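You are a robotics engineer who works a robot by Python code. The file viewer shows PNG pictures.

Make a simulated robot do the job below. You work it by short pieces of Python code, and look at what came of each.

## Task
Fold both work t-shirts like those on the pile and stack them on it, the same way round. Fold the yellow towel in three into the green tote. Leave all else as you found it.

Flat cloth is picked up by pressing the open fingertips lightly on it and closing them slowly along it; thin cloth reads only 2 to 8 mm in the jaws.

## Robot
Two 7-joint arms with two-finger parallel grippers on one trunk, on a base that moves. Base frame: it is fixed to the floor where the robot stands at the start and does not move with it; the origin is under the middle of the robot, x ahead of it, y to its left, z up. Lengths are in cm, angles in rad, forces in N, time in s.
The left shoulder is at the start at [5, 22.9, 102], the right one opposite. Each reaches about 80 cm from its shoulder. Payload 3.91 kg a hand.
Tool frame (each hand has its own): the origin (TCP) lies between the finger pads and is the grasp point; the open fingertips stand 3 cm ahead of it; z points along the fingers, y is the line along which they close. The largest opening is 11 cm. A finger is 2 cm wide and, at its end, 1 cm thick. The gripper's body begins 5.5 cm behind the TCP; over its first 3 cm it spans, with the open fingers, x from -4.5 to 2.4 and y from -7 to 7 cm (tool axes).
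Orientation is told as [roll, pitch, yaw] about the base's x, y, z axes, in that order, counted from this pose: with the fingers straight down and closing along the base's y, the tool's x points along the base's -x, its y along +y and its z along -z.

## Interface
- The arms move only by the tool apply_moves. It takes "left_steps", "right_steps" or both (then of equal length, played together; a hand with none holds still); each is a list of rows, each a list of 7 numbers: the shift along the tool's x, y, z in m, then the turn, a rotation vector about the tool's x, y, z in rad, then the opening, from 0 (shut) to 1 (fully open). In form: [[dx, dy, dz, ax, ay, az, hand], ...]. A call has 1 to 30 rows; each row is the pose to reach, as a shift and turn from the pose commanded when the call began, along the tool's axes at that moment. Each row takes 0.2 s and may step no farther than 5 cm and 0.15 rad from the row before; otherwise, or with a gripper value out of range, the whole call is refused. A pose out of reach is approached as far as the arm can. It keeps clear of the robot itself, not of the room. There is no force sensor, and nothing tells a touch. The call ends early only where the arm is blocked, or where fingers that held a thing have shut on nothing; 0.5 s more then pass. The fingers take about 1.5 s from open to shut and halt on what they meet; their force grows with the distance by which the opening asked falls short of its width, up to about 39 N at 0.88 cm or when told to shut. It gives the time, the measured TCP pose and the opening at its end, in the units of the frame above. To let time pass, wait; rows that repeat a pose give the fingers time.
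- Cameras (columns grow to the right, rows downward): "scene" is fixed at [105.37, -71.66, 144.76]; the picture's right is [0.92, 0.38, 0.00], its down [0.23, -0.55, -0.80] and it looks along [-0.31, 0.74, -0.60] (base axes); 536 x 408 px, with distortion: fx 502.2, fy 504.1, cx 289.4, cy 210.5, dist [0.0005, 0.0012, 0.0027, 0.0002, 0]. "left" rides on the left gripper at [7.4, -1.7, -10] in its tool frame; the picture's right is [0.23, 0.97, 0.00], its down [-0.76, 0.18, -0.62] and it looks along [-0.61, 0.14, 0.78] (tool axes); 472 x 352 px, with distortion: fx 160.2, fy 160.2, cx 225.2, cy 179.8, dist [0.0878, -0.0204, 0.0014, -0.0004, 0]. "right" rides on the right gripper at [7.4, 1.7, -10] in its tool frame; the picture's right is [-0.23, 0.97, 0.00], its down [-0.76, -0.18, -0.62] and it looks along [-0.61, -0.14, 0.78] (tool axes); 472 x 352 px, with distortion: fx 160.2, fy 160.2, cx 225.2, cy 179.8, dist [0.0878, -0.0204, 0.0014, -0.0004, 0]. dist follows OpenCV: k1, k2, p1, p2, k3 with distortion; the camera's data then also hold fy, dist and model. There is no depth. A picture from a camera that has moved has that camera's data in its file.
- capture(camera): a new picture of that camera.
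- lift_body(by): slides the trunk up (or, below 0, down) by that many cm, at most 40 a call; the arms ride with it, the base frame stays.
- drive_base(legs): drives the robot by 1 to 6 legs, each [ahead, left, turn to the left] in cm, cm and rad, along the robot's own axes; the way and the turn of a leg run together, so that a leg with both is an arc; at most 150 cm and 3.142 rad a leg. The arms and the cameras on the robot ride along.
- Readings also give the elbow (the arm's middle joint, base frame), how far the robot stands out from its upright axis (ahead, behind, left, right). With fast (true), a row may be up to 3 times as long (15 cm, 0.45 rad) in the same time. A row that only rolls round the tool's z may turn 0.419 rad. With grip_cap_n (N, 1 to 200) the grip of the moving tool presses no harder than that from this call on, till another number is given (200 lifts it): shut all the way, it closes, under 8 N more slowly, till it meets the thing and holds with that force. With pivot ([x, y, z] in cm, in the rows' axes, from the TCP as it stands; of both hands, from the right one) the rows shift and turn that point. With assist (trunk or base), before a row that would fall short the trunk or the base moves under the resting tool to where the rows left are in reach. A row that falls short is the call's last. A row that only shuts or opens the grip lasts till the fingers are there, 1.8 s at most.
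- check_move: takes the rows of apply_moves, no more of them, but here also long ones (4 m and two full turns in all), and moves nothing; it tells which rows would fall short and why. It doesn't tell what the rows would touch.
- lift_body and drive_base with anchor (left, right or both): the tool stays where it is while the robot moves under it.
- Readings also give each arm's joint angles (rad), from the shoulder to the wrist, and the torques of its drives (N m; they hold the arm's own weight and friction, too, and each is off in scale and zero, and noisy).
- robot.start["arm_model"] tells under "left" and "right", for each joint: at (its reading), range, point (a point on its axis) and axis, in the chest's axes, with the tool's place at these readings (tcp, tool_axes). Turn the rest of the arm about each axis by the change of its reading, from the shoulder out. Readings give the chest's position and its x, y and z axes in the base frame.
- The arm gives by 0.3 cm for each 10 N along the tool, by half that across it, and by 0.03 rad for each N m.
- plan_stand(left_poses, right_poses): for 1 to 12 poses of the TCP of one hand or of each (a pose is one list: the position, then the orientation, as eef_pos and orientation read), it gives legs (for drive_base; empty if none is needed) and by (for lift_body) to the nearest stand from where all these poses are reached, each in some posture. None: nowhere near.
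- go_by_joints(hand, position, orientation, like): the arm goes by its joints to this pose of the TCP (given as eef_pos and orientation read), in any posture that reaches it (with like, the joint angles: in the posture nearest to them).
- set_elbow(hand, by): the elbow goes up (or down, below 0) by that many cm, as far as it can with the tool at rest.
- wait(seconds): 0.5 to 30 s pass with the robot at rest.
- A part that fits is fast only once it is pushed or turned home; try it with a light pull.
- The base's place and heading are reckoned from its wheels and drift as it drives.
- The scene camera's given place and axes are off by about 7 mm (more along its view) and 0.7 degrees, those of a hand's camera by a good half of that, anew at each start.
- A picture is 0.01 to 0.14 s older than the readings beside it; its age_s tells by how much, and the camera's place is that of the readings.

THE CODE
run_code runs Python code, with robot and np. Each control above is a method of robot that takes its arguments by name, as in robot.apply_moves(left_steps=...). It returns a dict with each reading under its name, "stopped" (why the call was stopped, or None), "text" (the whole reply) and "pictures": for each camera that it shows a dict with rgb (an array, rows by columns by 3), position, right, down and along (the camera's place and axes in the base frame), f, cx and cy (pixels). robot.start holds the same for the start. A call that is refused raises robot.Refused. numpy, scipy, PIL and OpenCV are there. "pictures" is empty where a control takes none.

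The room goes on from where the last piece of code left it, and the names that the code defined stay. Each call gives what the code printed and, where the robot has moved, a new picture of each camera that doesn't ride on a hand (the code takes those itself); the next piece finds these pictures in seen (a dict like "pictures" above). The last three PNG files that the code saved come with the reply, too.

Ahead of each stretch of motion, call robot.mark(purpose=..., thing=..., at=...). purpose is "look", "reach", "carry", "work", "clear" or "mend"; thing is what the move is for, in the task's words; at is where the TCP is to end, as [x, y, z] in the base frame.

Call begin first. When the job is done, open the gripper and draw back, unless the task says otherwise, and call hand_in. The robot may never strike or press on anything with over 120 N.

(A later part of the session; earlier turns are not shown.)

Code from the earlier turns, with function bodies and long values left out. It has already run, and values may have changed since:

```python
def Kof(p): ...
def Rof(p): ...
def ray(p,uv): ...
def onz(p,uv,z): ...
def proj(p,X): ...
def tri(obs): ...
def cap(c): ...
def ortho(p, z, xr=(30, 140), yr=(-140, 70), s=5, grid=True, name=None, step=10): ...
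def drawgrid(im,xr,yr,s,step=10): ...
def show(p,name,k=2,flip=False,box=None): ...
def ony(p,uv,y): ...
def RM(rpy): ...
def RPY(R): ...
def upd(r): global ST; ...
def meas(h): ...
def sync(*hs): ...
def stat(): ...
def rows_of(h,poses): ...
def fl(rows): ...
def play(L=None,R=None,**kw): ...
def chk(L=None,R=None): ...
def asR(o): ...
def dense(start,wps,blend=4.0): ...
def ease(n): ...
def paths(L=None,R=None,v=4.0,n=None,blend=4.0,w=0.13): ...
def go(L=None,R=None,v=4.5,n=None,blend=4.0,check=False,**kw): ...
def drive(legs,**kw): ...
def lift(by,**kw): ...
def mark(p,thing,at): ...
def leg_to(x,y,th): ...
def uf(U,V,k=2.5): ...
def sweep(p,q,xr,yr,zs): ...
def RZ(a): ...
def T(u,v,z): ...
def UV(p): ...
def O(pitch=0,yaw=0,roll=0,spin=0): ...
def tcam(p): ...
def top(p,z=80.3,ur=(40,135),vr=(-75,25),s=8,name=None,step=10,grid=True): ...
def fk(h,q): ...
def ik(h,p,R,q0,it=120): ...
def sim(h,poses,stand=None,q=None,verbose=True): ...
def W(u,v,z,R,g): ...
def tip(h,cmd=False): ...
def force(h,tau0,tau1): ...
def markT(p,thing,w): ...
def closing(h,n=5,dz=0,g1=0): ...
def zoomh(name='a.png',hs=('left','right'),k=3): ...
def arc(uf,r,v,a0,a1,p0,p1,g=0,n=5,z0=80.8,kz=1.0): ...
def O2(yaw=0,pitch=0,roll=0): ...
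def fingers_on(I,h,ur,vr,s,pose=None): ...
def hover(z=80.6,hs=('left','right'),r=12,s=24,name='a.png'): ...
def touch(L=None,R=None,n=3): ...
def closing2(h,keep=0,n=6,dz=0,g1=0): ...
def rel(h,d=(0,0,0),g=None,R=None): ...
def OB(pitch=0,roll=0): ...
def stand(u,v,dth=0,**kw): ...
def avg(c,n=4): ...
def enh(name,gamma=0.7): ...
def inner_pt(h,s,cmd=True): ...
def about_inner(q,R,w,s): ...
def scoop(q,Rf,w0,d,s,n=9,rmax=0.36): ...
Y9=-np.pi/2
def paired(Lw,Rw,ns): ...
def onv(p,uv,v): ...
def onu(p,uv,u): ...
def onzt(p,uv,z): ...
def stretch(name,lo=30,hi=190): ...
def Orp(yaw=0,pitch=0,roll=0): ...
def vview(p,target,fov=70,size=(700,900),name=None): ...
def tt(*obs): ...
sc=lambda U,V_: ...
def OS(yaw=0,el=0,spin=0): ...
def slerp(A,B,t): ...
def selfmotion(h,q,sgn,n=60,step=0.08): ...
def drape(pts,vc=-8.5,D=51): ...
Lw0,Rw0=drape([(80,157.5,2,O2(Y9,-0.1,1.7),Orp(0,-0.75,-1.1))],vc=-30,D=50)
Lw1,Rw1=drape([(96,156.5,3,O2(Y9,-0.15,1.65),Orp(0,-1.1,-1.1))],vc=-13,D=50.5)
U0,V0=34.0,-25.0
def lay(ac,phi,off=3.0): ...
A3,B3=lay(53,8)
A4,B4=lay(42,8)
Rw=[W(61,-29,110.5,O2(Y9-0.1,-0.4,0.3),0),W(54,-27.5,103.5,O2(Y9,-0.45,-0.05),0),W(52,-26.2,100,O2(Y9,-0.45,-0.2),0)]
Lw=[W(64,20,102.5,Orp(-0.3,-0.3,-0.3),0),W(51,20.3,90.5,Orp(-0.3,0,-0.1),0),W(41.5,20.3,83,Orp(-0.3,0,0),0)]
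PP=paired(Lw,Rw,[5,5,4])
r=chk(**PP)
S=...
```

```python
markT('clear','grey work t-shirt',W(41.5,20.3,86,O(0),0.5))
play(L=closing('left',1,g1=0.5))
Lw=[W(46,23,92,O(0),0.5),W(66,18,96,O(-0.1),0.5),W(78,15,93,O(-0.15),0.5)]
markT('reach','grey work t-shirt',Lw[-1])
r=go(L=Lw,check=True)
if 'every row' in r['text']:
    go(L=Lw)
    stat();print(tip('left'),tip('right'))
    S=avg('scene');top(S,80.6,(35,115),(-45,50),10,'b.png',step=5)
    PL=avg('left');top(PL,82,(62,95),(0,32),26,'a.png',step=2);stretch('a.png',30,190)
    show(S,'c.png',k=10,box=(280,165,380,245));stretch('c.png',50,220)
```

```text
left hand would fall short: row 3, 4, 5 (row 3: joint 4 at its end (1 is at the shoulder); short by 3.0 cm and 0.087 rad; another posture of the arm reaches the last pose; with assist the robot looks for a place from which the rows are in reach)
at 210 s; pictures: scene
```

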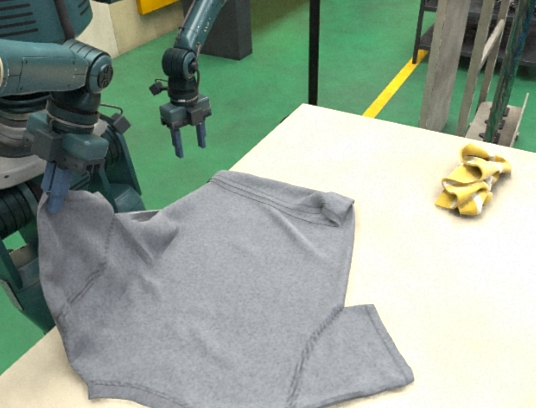

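```python
Lw=[W(49,26,87,O(0),0.5),W(64,22,92,O(-0.05),0.5),W(78,15,93,O(-0.15),0.5)]
r=go(L=Lw,check=True)
if 'every row' in r['text']:
    go(L=Lw)
    stat();print(tip('left'),tip('right'))
    S=avg('scene');top(S,80.6,(35,115),(-45,50),10,'b.png',step=5)
    PL=avg('left');top(PL,82,(62,95),(0,32),26,'a.png',step=2);stretch('a.png',30,190)
    show(S,'c.png',k=10,box=(280,165,380,245));stretch('c.png',50,220)
```

```text
every row is in reach
left [78.55, 8.9, 95.89] [0.005, -0.145, -0.078] w 5.53 elb [57.9, 31.6, 123.2] q [1.36, 0.838, -1.712, 1.693, 1.264, -1.21, 0.929]
right [50.31, -28.91, 102.76] [-0.223, -0.436, -1.558] w 0.27 elb [58.32, -48.59, 130.81] q [1.695, 0.469, -2.032, 2.318, -1.468, 1.587, 0.194]
t 214.8 base [27.64, -10.72, -0.072] chest [27.8, -10.84, 128.16] stopped None
[78.02 15.16 92.92] [ 51.91 -26.09 100.11]
at 215 s; pictures: scene, b.png, a.png, c.png
```

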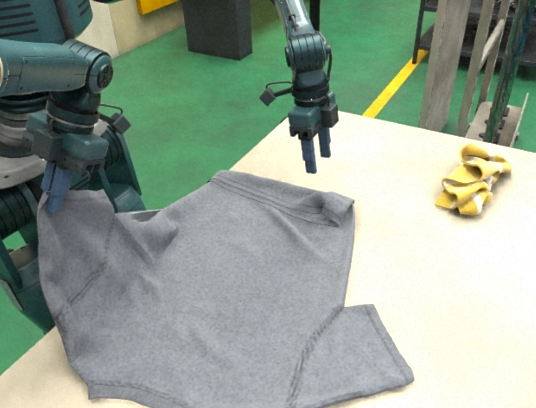

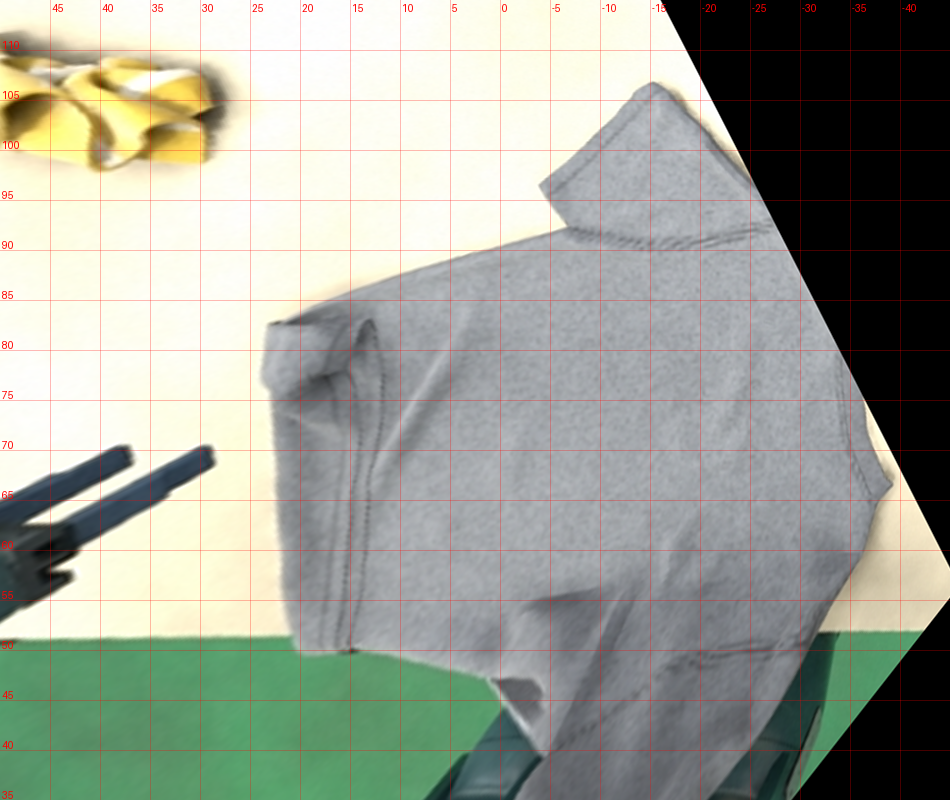

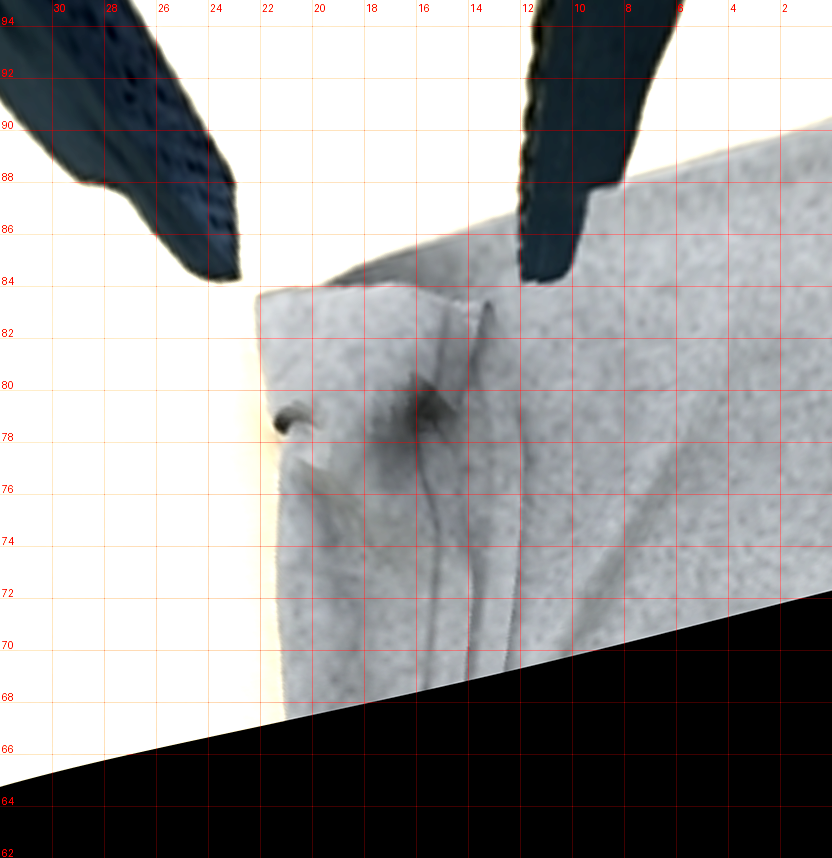

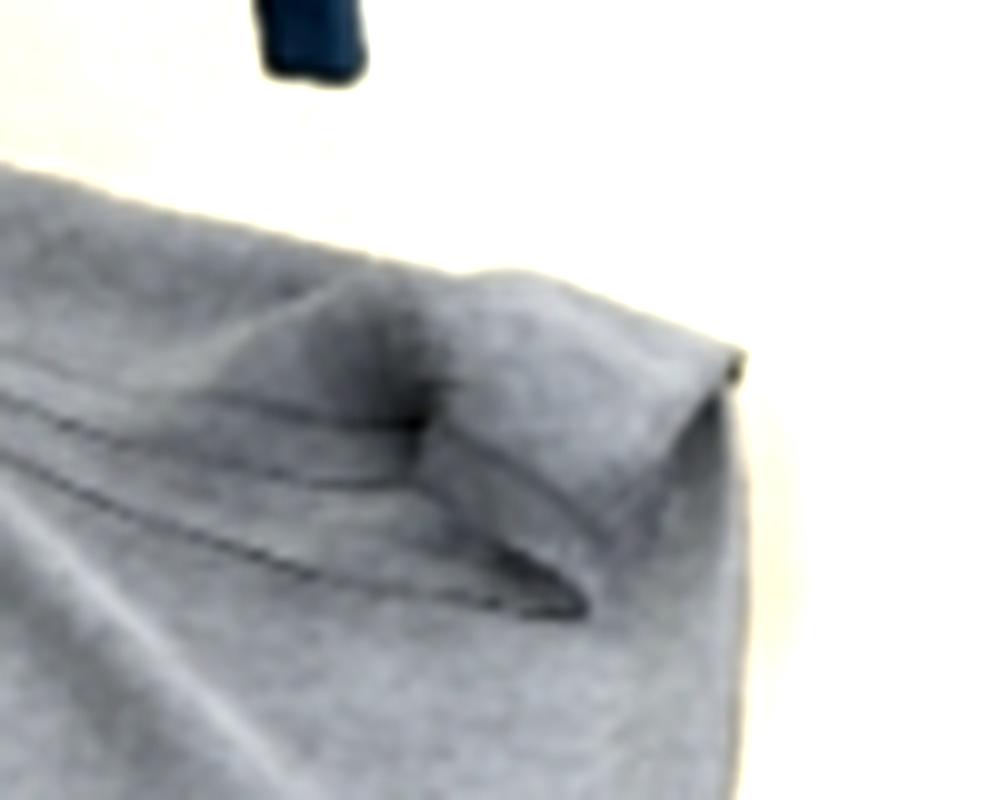

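```python
sync('left')
RL=O(-0.1)
markT('reach','grey work t-shirt',W(81.5,14.3,81.45,RL,0.55))
go(L=[W(81.5,14.2,85,RL,0.55),W(81.5,14.2,81.45,RL,0.55)],v=3)
print(tip('left'))
play(L=closing('left',1))
go(L=[W(81.7,16.5,86,RL,0)],n=3)
stat();print(tip('left'))
S=avg('scene');show(S,'c.png',k=8,box=(270,140,390,250));stretch('c.png',50,220)
_=zoomh('a.png',hs=('left',),k=4)
```

```text
[81.6  14.14 81.49]
left [82.49, 9.95, 89.04] [-0.002, -0.101, -0.082] w 0.27 elb [59.6, 28.1, 119.7] q [1.243, 0.696, -1.709, 1.342, 1.321, -1.1, 0.724]
right [50.31, -28.91, 102.76] [-0.223, -0.436, -1.559] w 0.27 elb [58.31, -48.7, 130.7] q [1.695, 0.469, -2.03, 2.318, -1.466, 1.588, 0.194]
t 218.6 base [27.64, -10.72, -0.072] chest [27.83, -10.85, 128.08] stopped None
[81.73 16.5  86.06]
at 219 s; pictures: scene, c.png, a.png
```

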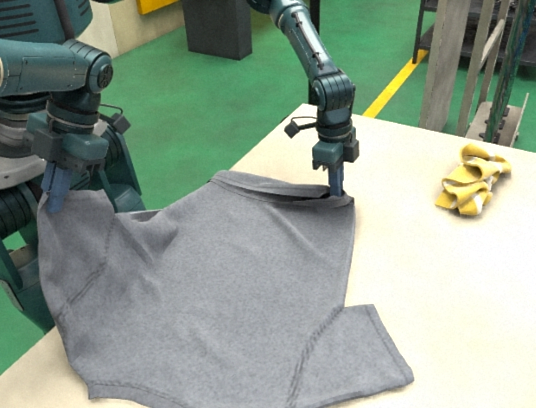

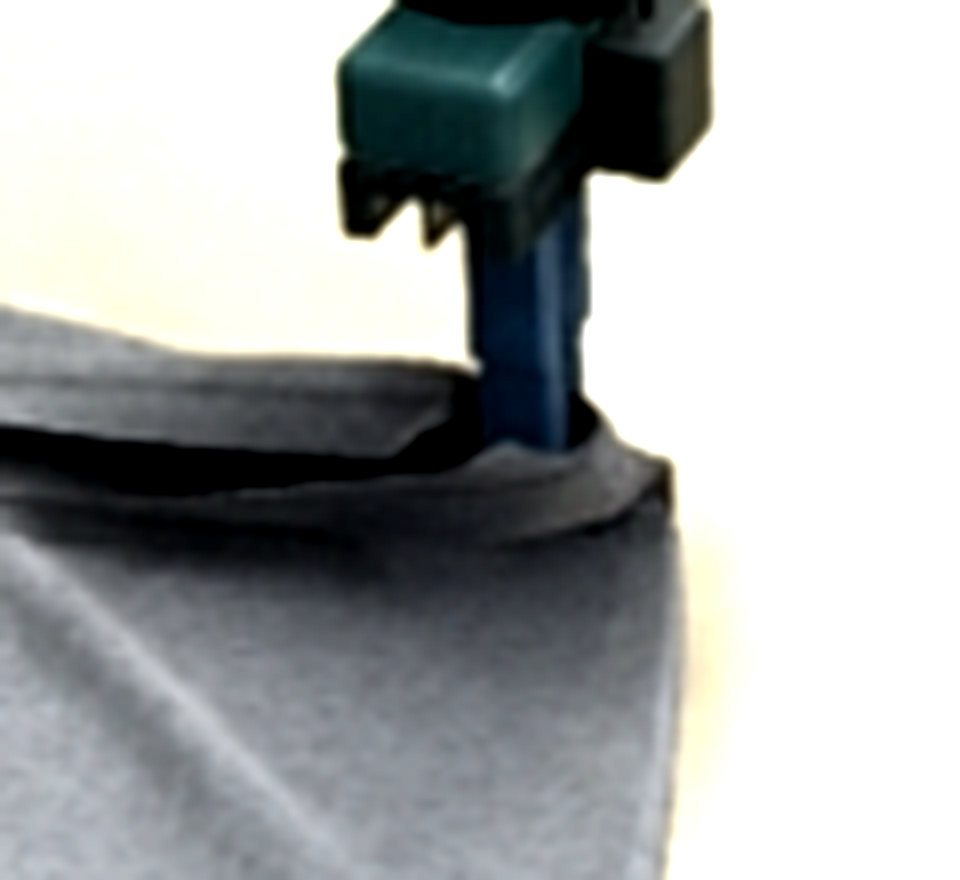

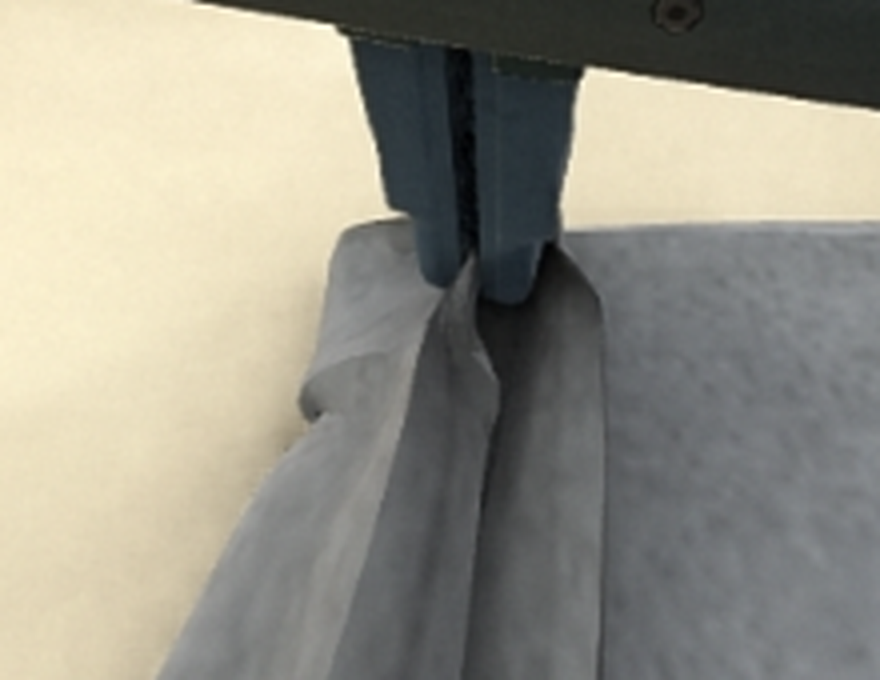

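```python
Lw=[W(81.7,22,88.5,Orp(0,-0.1,-0.3),0),W(81.5,28,86,Orp(0.1,-0.1,-0.55),0),W(82,30.6,83.2,Orp(0.15,-0.15,-0.6),0),W(86.5,29.3,82.6,Orp(0.1,-0.25,-0.6),0),W(91,27,82.6,Orp(0,-0.35,-0.6),0)]
markT('work','grey work t-shirt',Lw[-1])
r=go(L=Lw,check=True)
if 'every row' in r['text']:
    go(L=Lw,v=2.5,blend=1)
    stat();print(tip('left'),tip('right'))
    S=avg('scene');top(S,80.6,(35,115),(-45,50),10,'b.png',step=5)
    _=zoomh('a.png',k=4)
```

```text
left hand would fall short: row 8, 9 (row 8: the arm is stretched; short by 0.3 cm and 0.0 rad; the last pose is in reach with the trunk moved by -5.0 cm; with assist the robot looks for a place from which the rows are in reach)
at 219 s; pictures: scene
```

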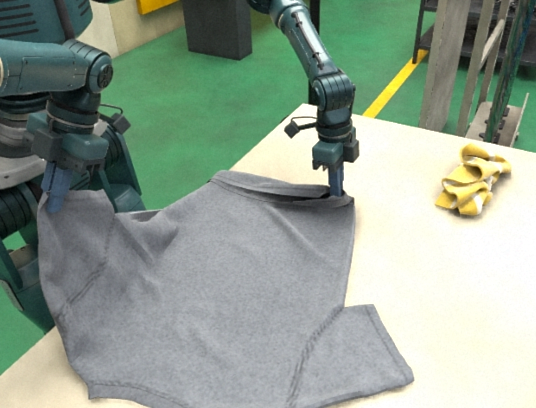

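```python
Lw=[W(81.7,22,88.5,Orp(0,-0.1,-0.3),0),W(81.5,28,86,Orp(0.1,-0.15,-0.5),0),W(82,30.6,83.2,Orp(0.1,-0.25,-0.55),0),W(86.5,29.3,82.8,Orp(0.05,-0.4,-0.5),0),W(91,27,82.8,Orp(0,-0.55,-0.4),0)]
r=go(L=Lw,check=True)
if 'every row' in r['text']:
    go(L=Lw,v=2.5,blend=1)
    stat();print(tip('left'),tip('right'))
    S=avg('scene');top(S,80.6,(35,115),(-45,50),10,'b.png',step=5)
    _=zoomh('a.png',k=4)
```

```text
every row is in reach
left [91.43, 20.68, 85.21] [-0.462, -0.508, 0.154] w 0.27 elb [55.6, 29.9, 114.4] q [0.941, 0.756, -1.375, 0.833, 1.988, -0.552, -0.243]
right [50.31, -28.89, 102.76] [-0.223, -0.436, -1.559] w 0.27 elb [58.3, -48.62, 130.79] q [1.693, 0.469, -2.032, 2.318, -1.47, 1.587, 0.194]
t 222.6 base [27.64, -10.72, -0.072] chest [27.82, -10.82, 128.15] stopped None
[91.07 26.92 82.86] [ 51.91 -26.07 100.11]
at 223 s; pictures: scene, b.png, a.png
```

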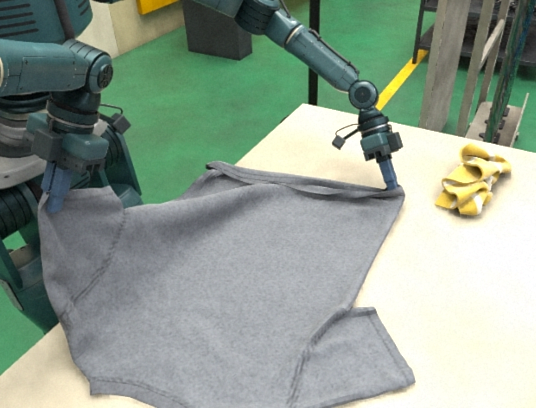

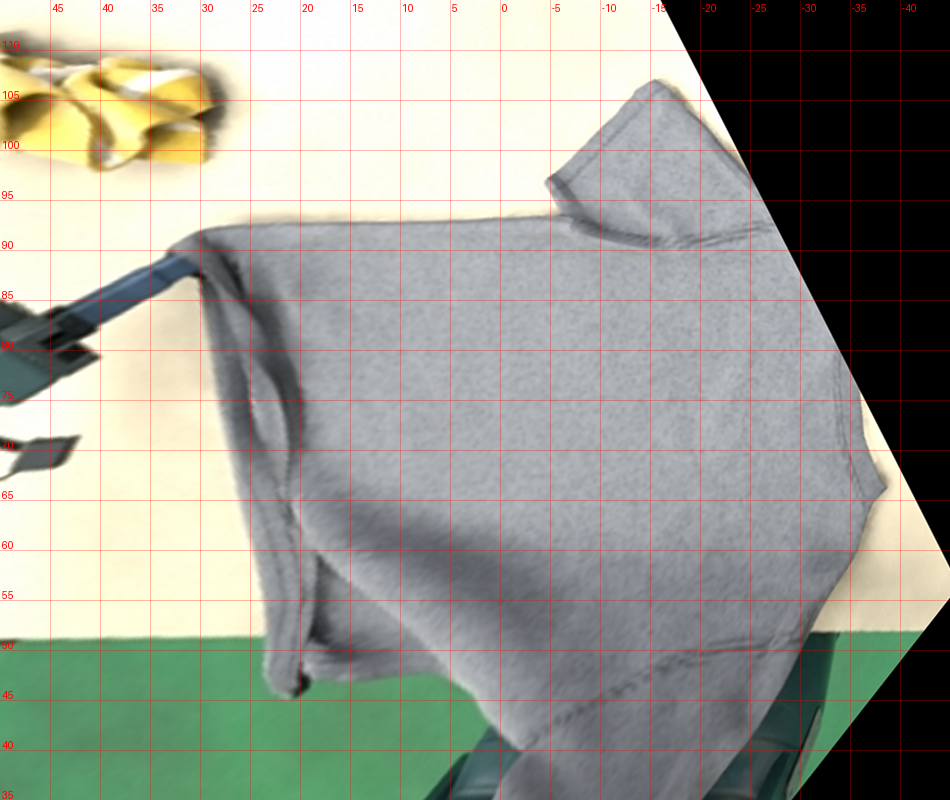

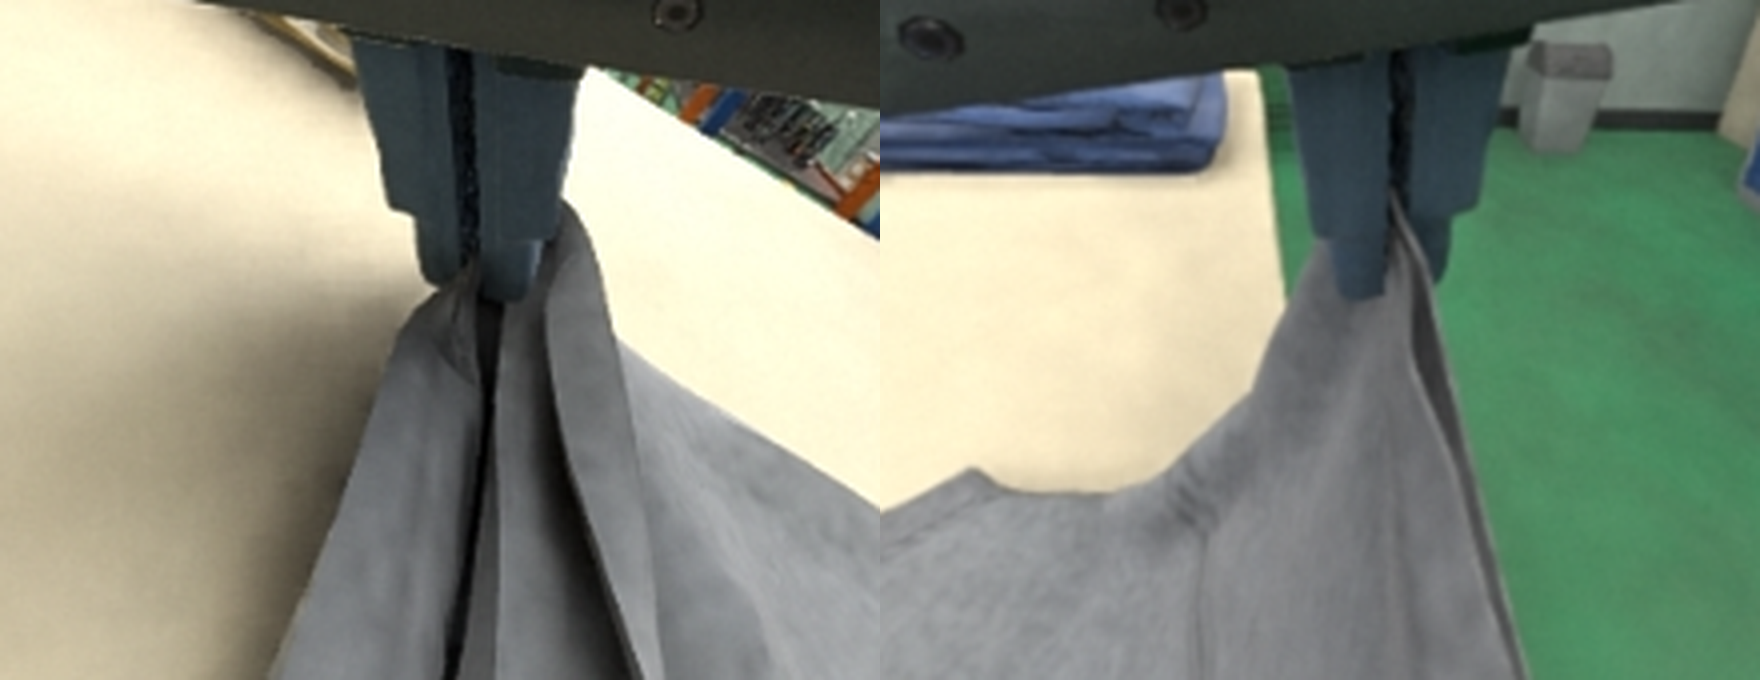

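```python
S=avg('scene',8);show(S,'c.png',k=6,box=(160,140,420,250));stretch('c.png',50,220)
PL=avg('left');show(PL,'a.png',k=3,flip=True,box=(0,0,400,230));stretch('a.png',20,200)
```

```text
at 223 s; pictures: c.png, a.png
```

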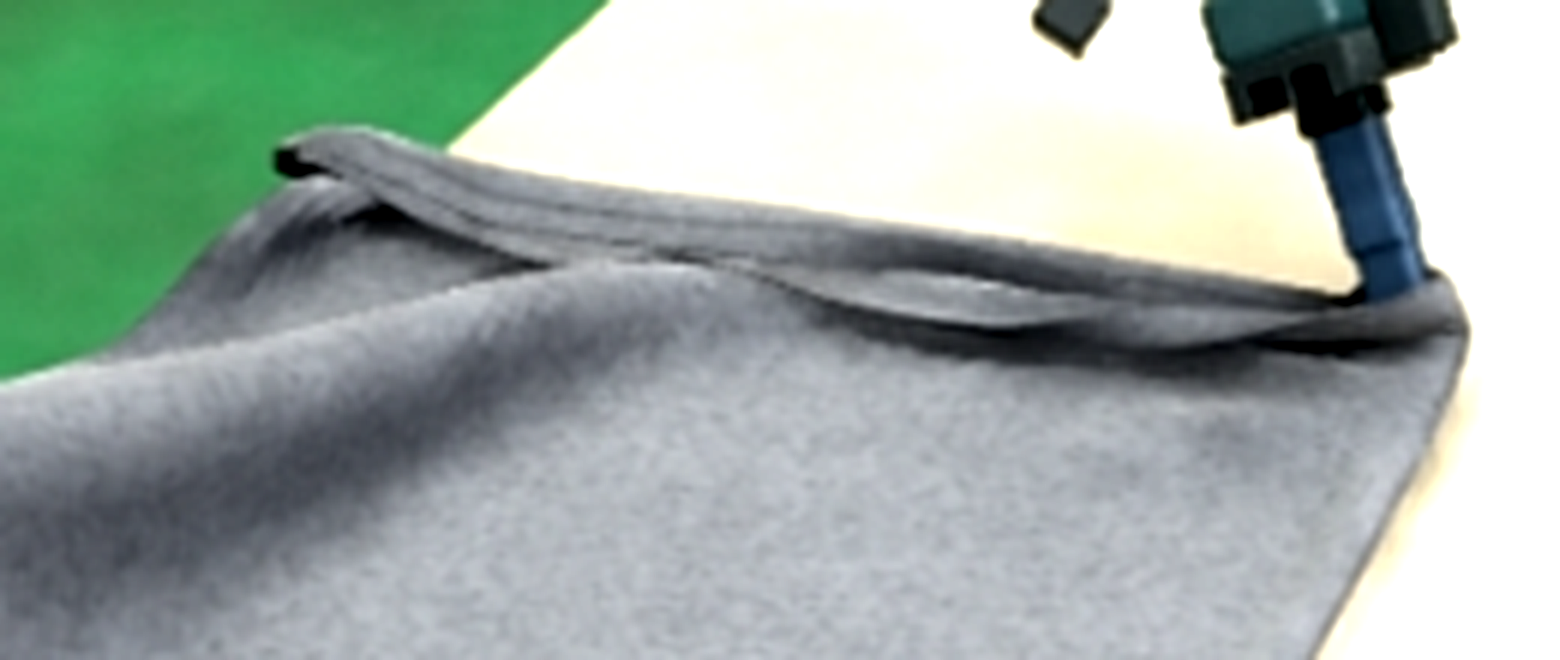

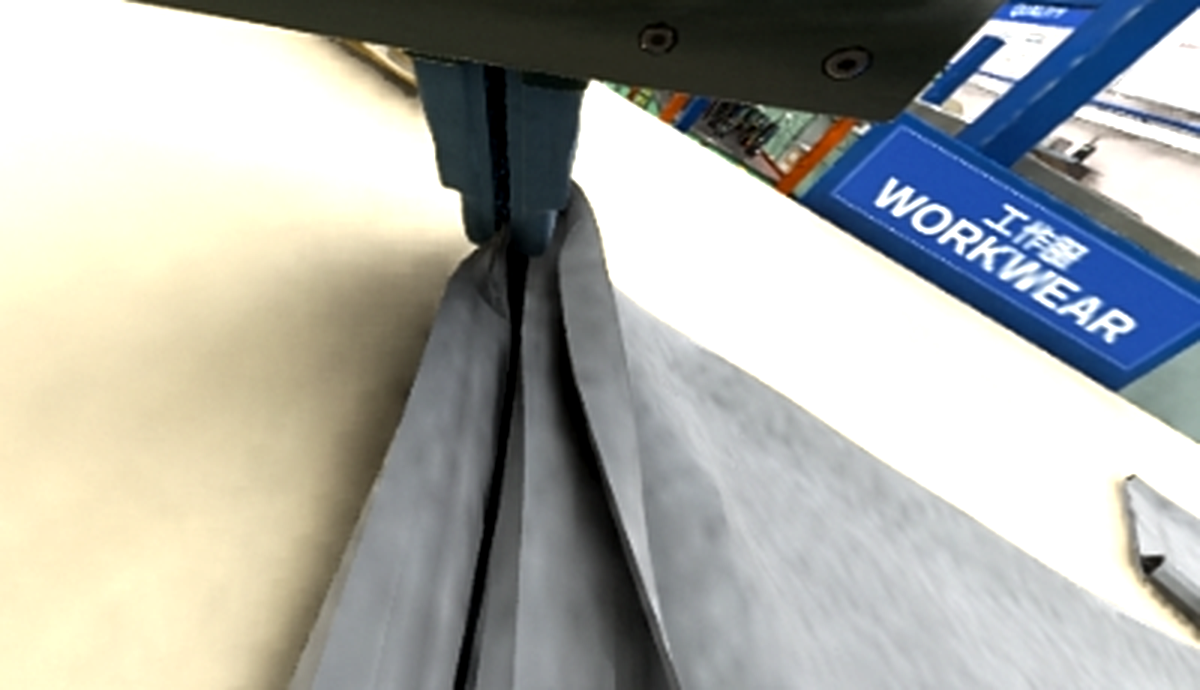

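```python
Lw=[W(90,30.3,82.6,Orp(0,-0.55,-0.55),0),W(89.8,31,82.9,Orp(0,-0.55,-0.55),0.2),W(89,33,85,Orp(0,-0.5,-0.5),0.3),W(82,30,93,Orp(0,-0.2,-0.2),0.4)]
PP=paired(Lw,None,[3,2,2,4])
markT('clear','grey work t-shirt',Lw[-1])
r=chk(**PP)
if 'every row' in r['text']:
    play(**PP)
    stat();print(tip('left'),tip('right'))
    S=avg('scene',8);top(S,80.6,(35,115),(-45,50),10,'b.png',step=5)
    show(S,'c.png',k=6,box=(160,130,420,250));stretch('c.png',50,220)
    PL=avg('left');top(PL,81,(68,105),(8,45),22,'a.png',step=2);stretch('a.png',30,200)
```

```text
every row is in reach
left [83.62, 23.84, 95.89] [-0.207, -0.201, -0.036] w 4.39 elb [52.48, 36.41, 122.7] q [1.239, 1.061, -1.536, 1.34, 1.623, -1.033, 0.25]
right [50.31, -28.91, 102.76] [-0.221, -0.436, -1.558] w 0.27 elb [58.3, -48.62, 130.79] q [1.695, 0.469, -2.032, 2.318, -1.468, 1.587, 0.194]
t 226.5 base [27.64, -10.72, -0.072] chest [27.82, -10.84, 128.14] stopped None
[82.06 29.86 93.01] [ 51.92 -26.09 100.11]
at 227 s; pictures: scene, b.png, c.png, a.png
```

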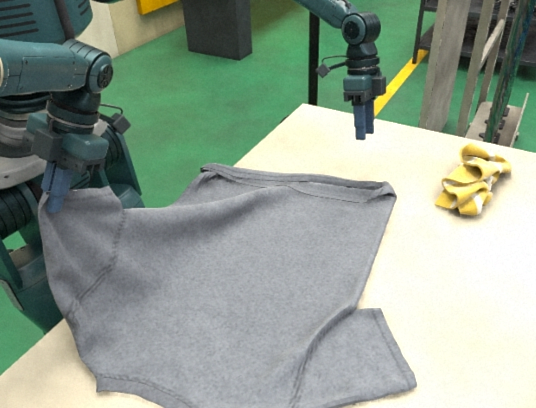

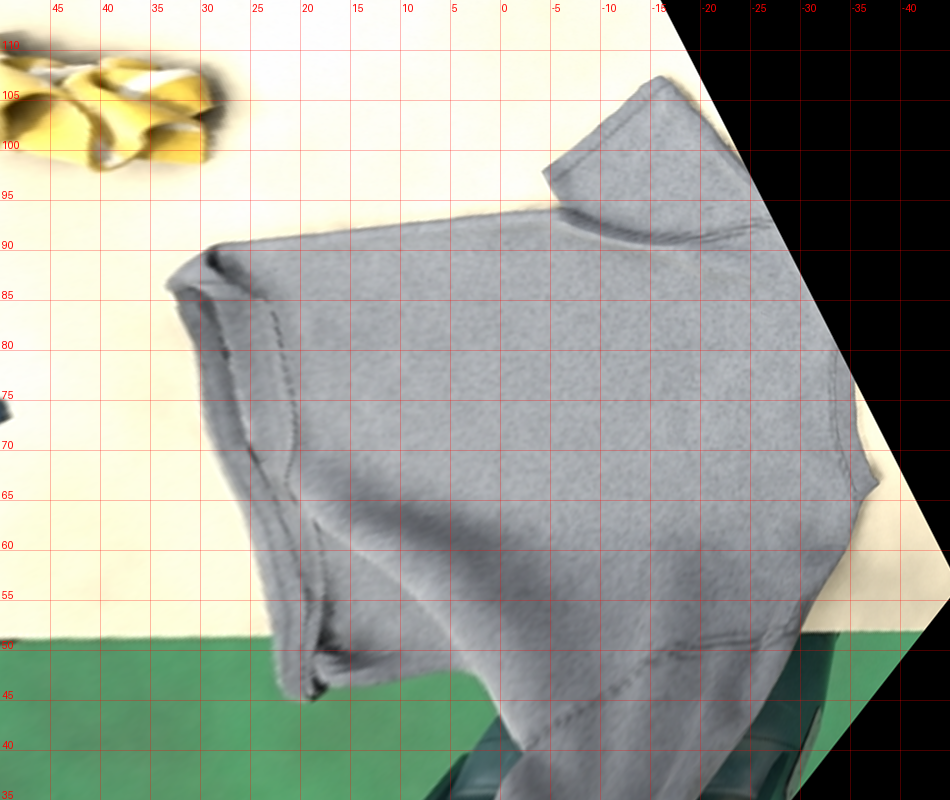

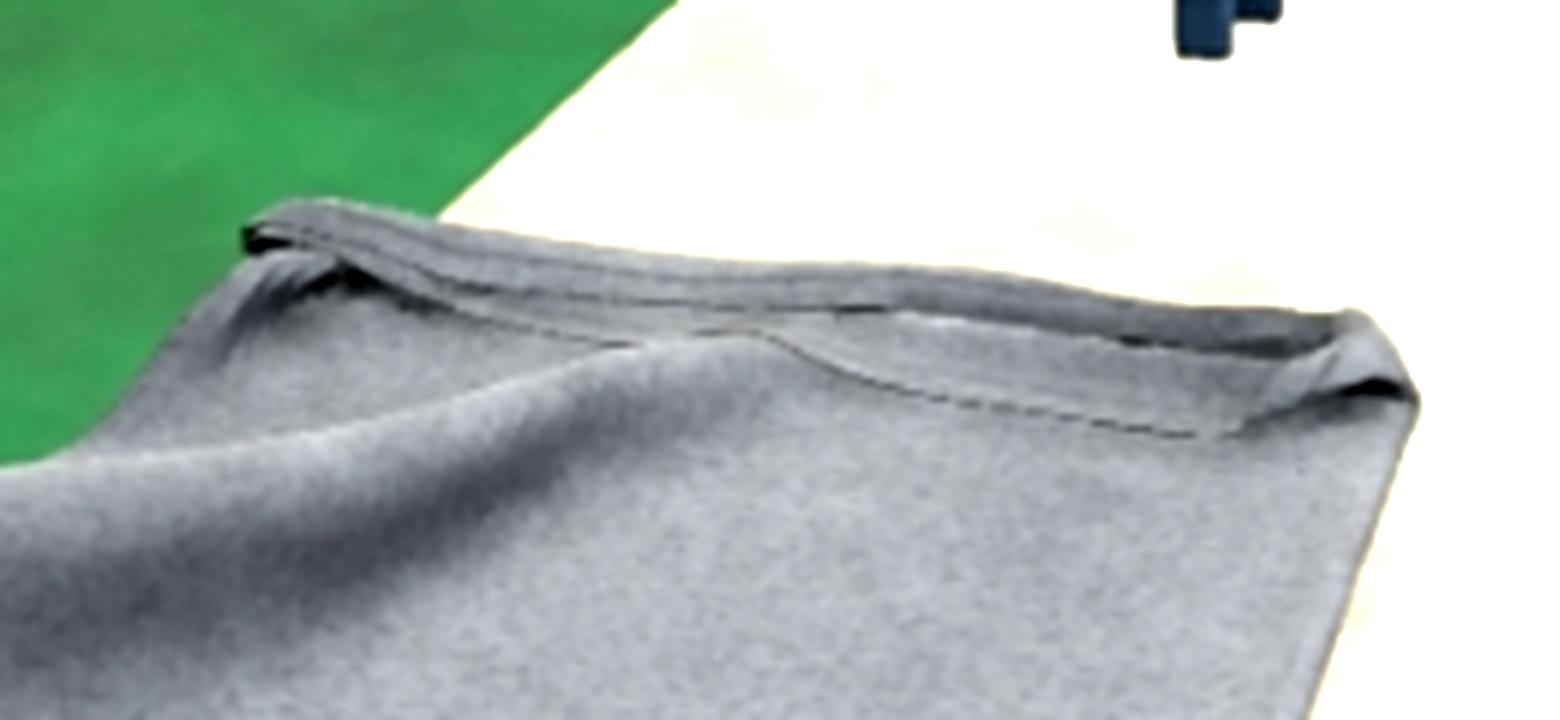

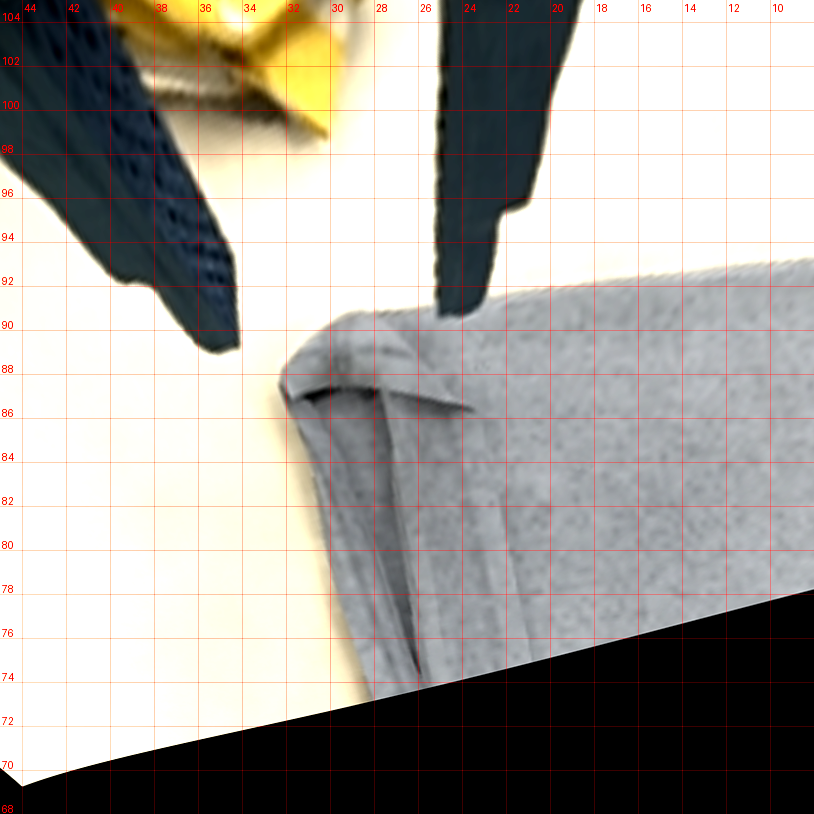

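```python
RL=Orp(-np.pi/4,0.15,0)
Lw=[W(62,26,91,Orp(-0.4,0.1,0),0.45),W(47,21.5,87.5,RL,0.45)]
markT('mend','grey work t-shirt',Lw[-1])
r=go(L=Lw,check=True)
if 'every row' in r['text']:
    go(L=Lw)
    stat();print(tip('left'),tip('right'))
    S=avg('scene',8);show(S,'c.png',k=12,box=(170,130,270,210));stretch('c.png',50,220)
    PL=avg('left',8);show(PL,'a.png',k=4,flip=True,box=(100,0,380,220));stretch('a.png',20,200)
    top(PL,82,(36,62),(6,32),32,'b.png',step=2);stretch('b.png',30,200)
```

```text
every row is in reach
left [48.92, 17.37, 90.41] [0.003, 0.146, -0.864] w 4.98 elb [43.7, 40.9, 123.2] q [1.012, 1.356, -1.913, 2.424, 0.831, -1.265, 0.468]
right [50.31, -28.9, 102.76] [-0.221, -0.436, -1.558] w 0.27 elb [58.3, -48.62, 130.79] q [1.693, 0.469, -2.033, 2.316, -1.471, 1.587, 0.194]
t 229.8 base [27.64, -10.72, -0.072] chest [27.82, -10.84, 128.22] stopped None
[47.07 21.54 87.44] [ 51.92 -26.08 100.11]
at 230 s; pictures: scene, c.png, a.png, b.png
```

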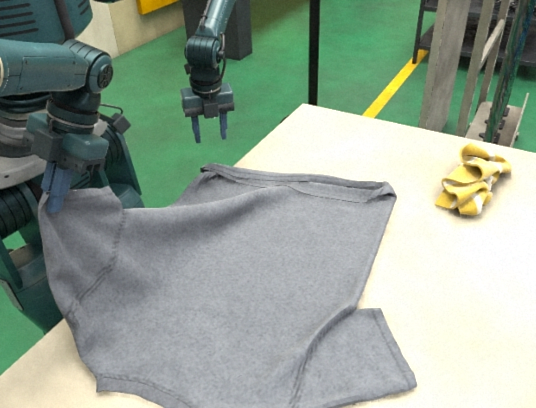

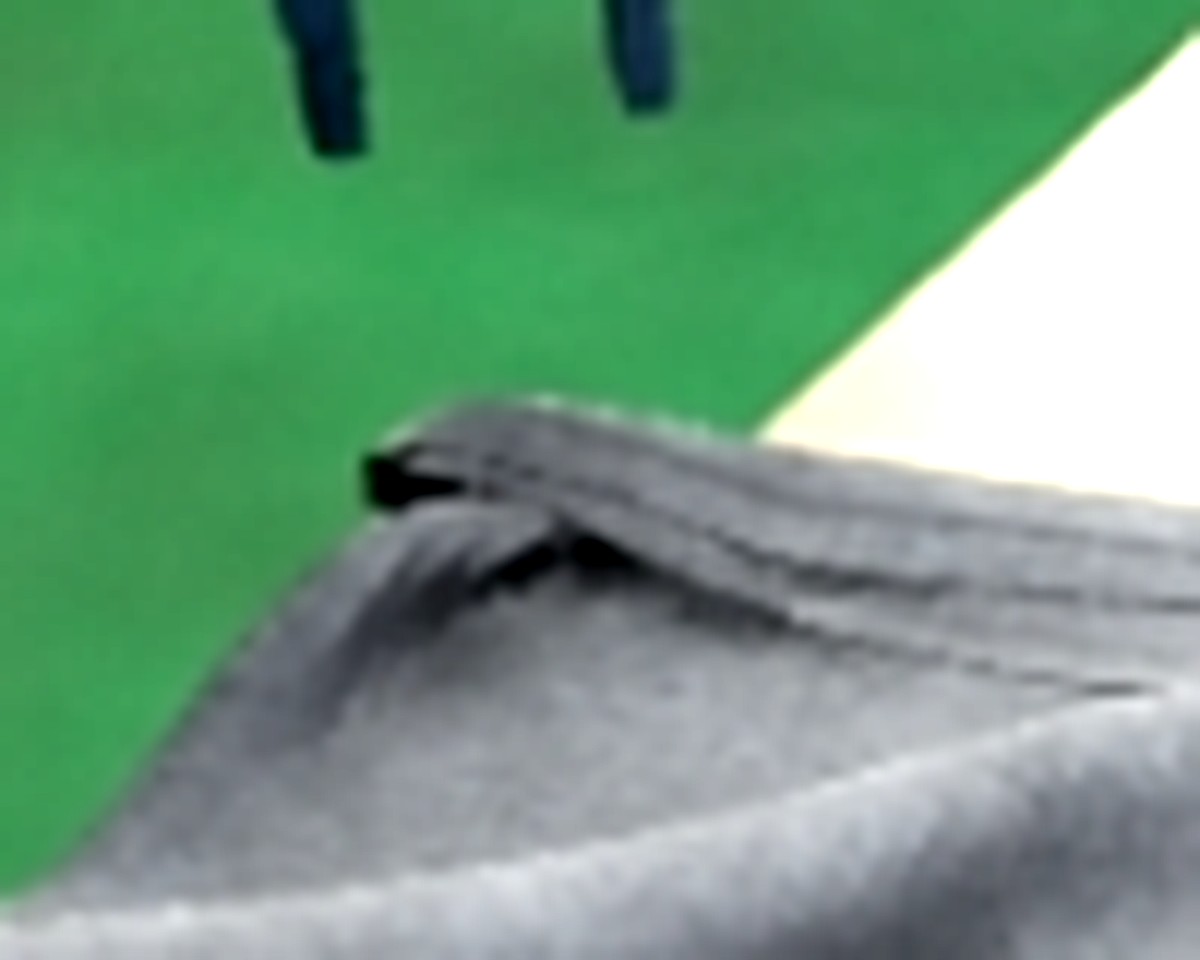

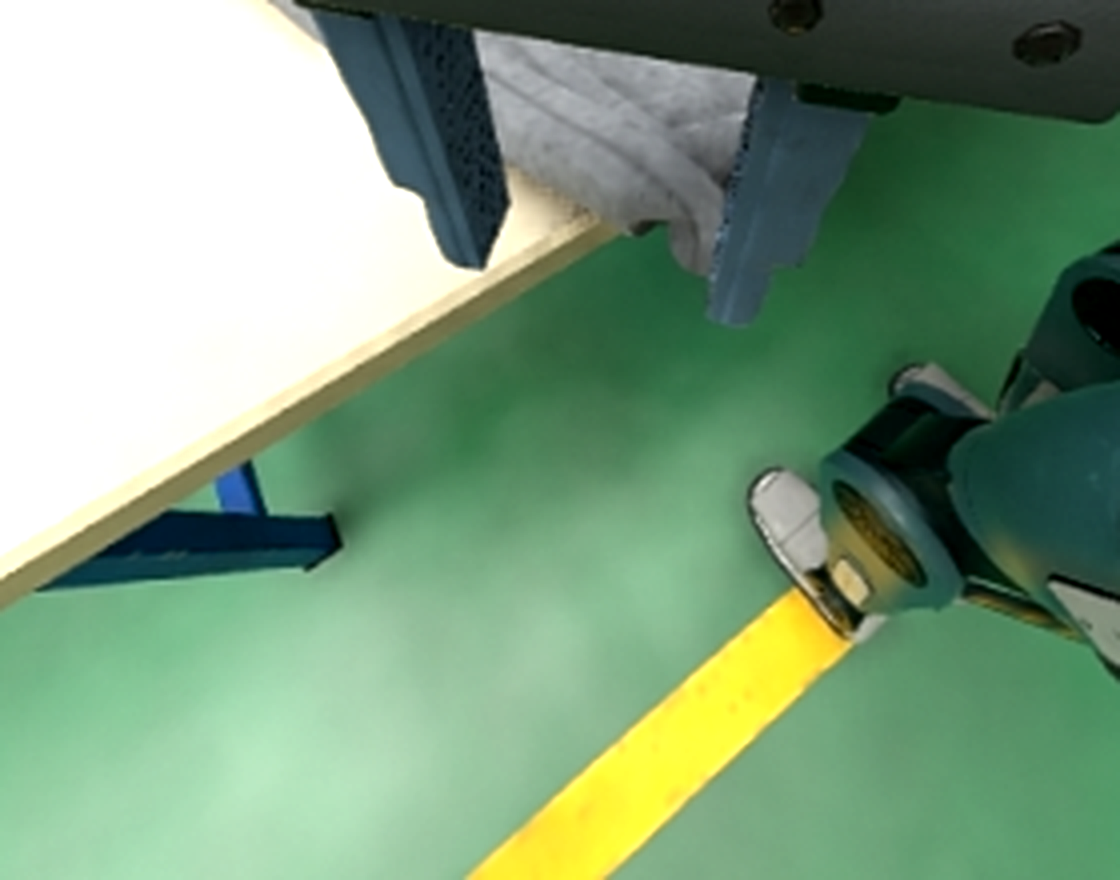

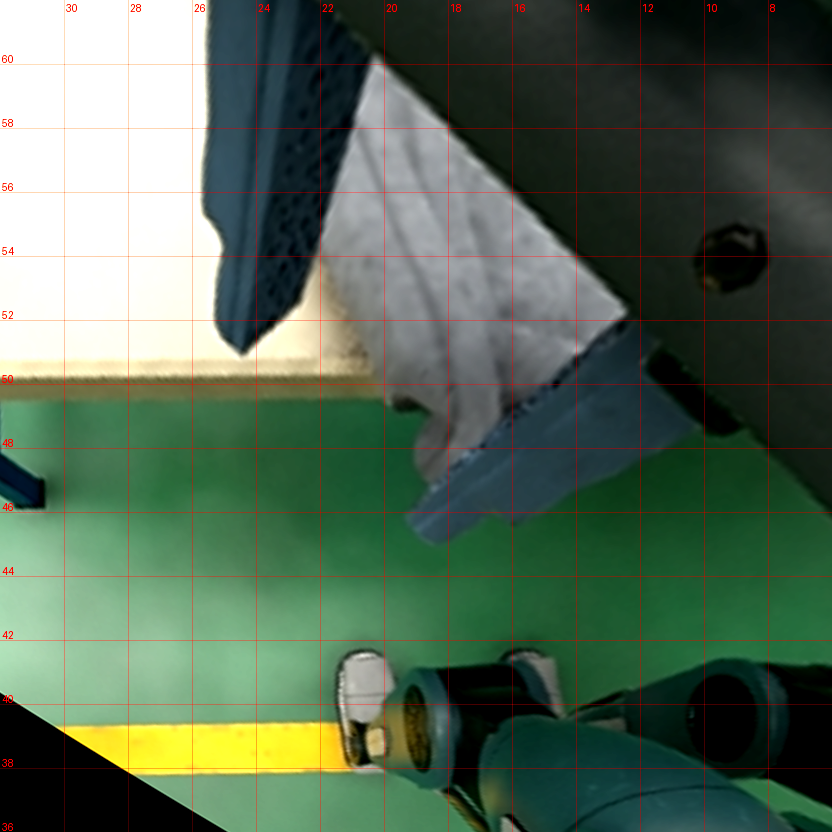

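```python
fl4=lambda U,V_:(380-U/4-0.6,220-V_/4-0.6)
s12=lambda U,V_:(170+U/12-0.45,130+V_/12-0.45)
print(tt((PL,fl4(712,277)),(S,s12(372,462))),tt((PL,fl4(625,232)),(S,s12(500,400))),tt((PL,fl4(722,185)),(S,s12(560,520))))
print([onzt(S,s12(372,462),z) for z in(81,82,83)],[onzt(PL,fl4(712,277),z) for z in(81,82,83)])
```

```text
(array([46.45, 17.93, 81.45]), [0.59, 0.59]) (array([48.66, 19.61, 82.72]), [0.76, 0.76]) (array([50.04, 16.62, 81.65]), [0.87, 0.87])
[array([45.5, 18.1, 81. ]), array([46.6, 16.8, 82. ]), array([47.6, 15.6, 83. ])] [array([47. , 18.2, 81. ]), array([46.8, 18.5, 82. ]), array([46.5, 18.8, 83. ])]
at 230 s; pictures: none, as the robot has not moved
```

```python
sync('left')
RL=Orp(-0.25,0.12,0)
go(L=[W(47.5,18.3,85,RL,0.42),W(47.5,18.0,81.2,RL,0.42)],v=2.5,blend=1)
P1=zoomh('b.png',hs=('left',),k=4)
play(L=closing('left',1))
stat();print(tip('left'))
_=zoomh('a.png',hs=('left',),k=4)
S=avg('scene',8);show(S,'c.png',k=12,box=(170,130,270,210));stretch('c.png',50,220)
```

```text
left [49.1, 14.01, 84.16] [0.0, 0.122, -0.335] w 0.34 elb [46.9, 38.5, 118.79] q [0.873, 1.168, -1.901, 2.238, 0.775, -1.129, 1.059]
right [50.31, -28.91, 102.76] [-0.221, -0.436, -1.558] w 0.27 elb [58.3, -48.62, 130.79] q [1.693, 0.469, -2.032, 2.316, -1.47, 1.587, 0.194]
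t 232.5 base [27.64, -10.72, -0.072] chest [27.82, -10.84, 128.19] stopped None
[47.47 17.98 81.18]
at 233 s; pictures: scene, b.png, a.png, c.png
```

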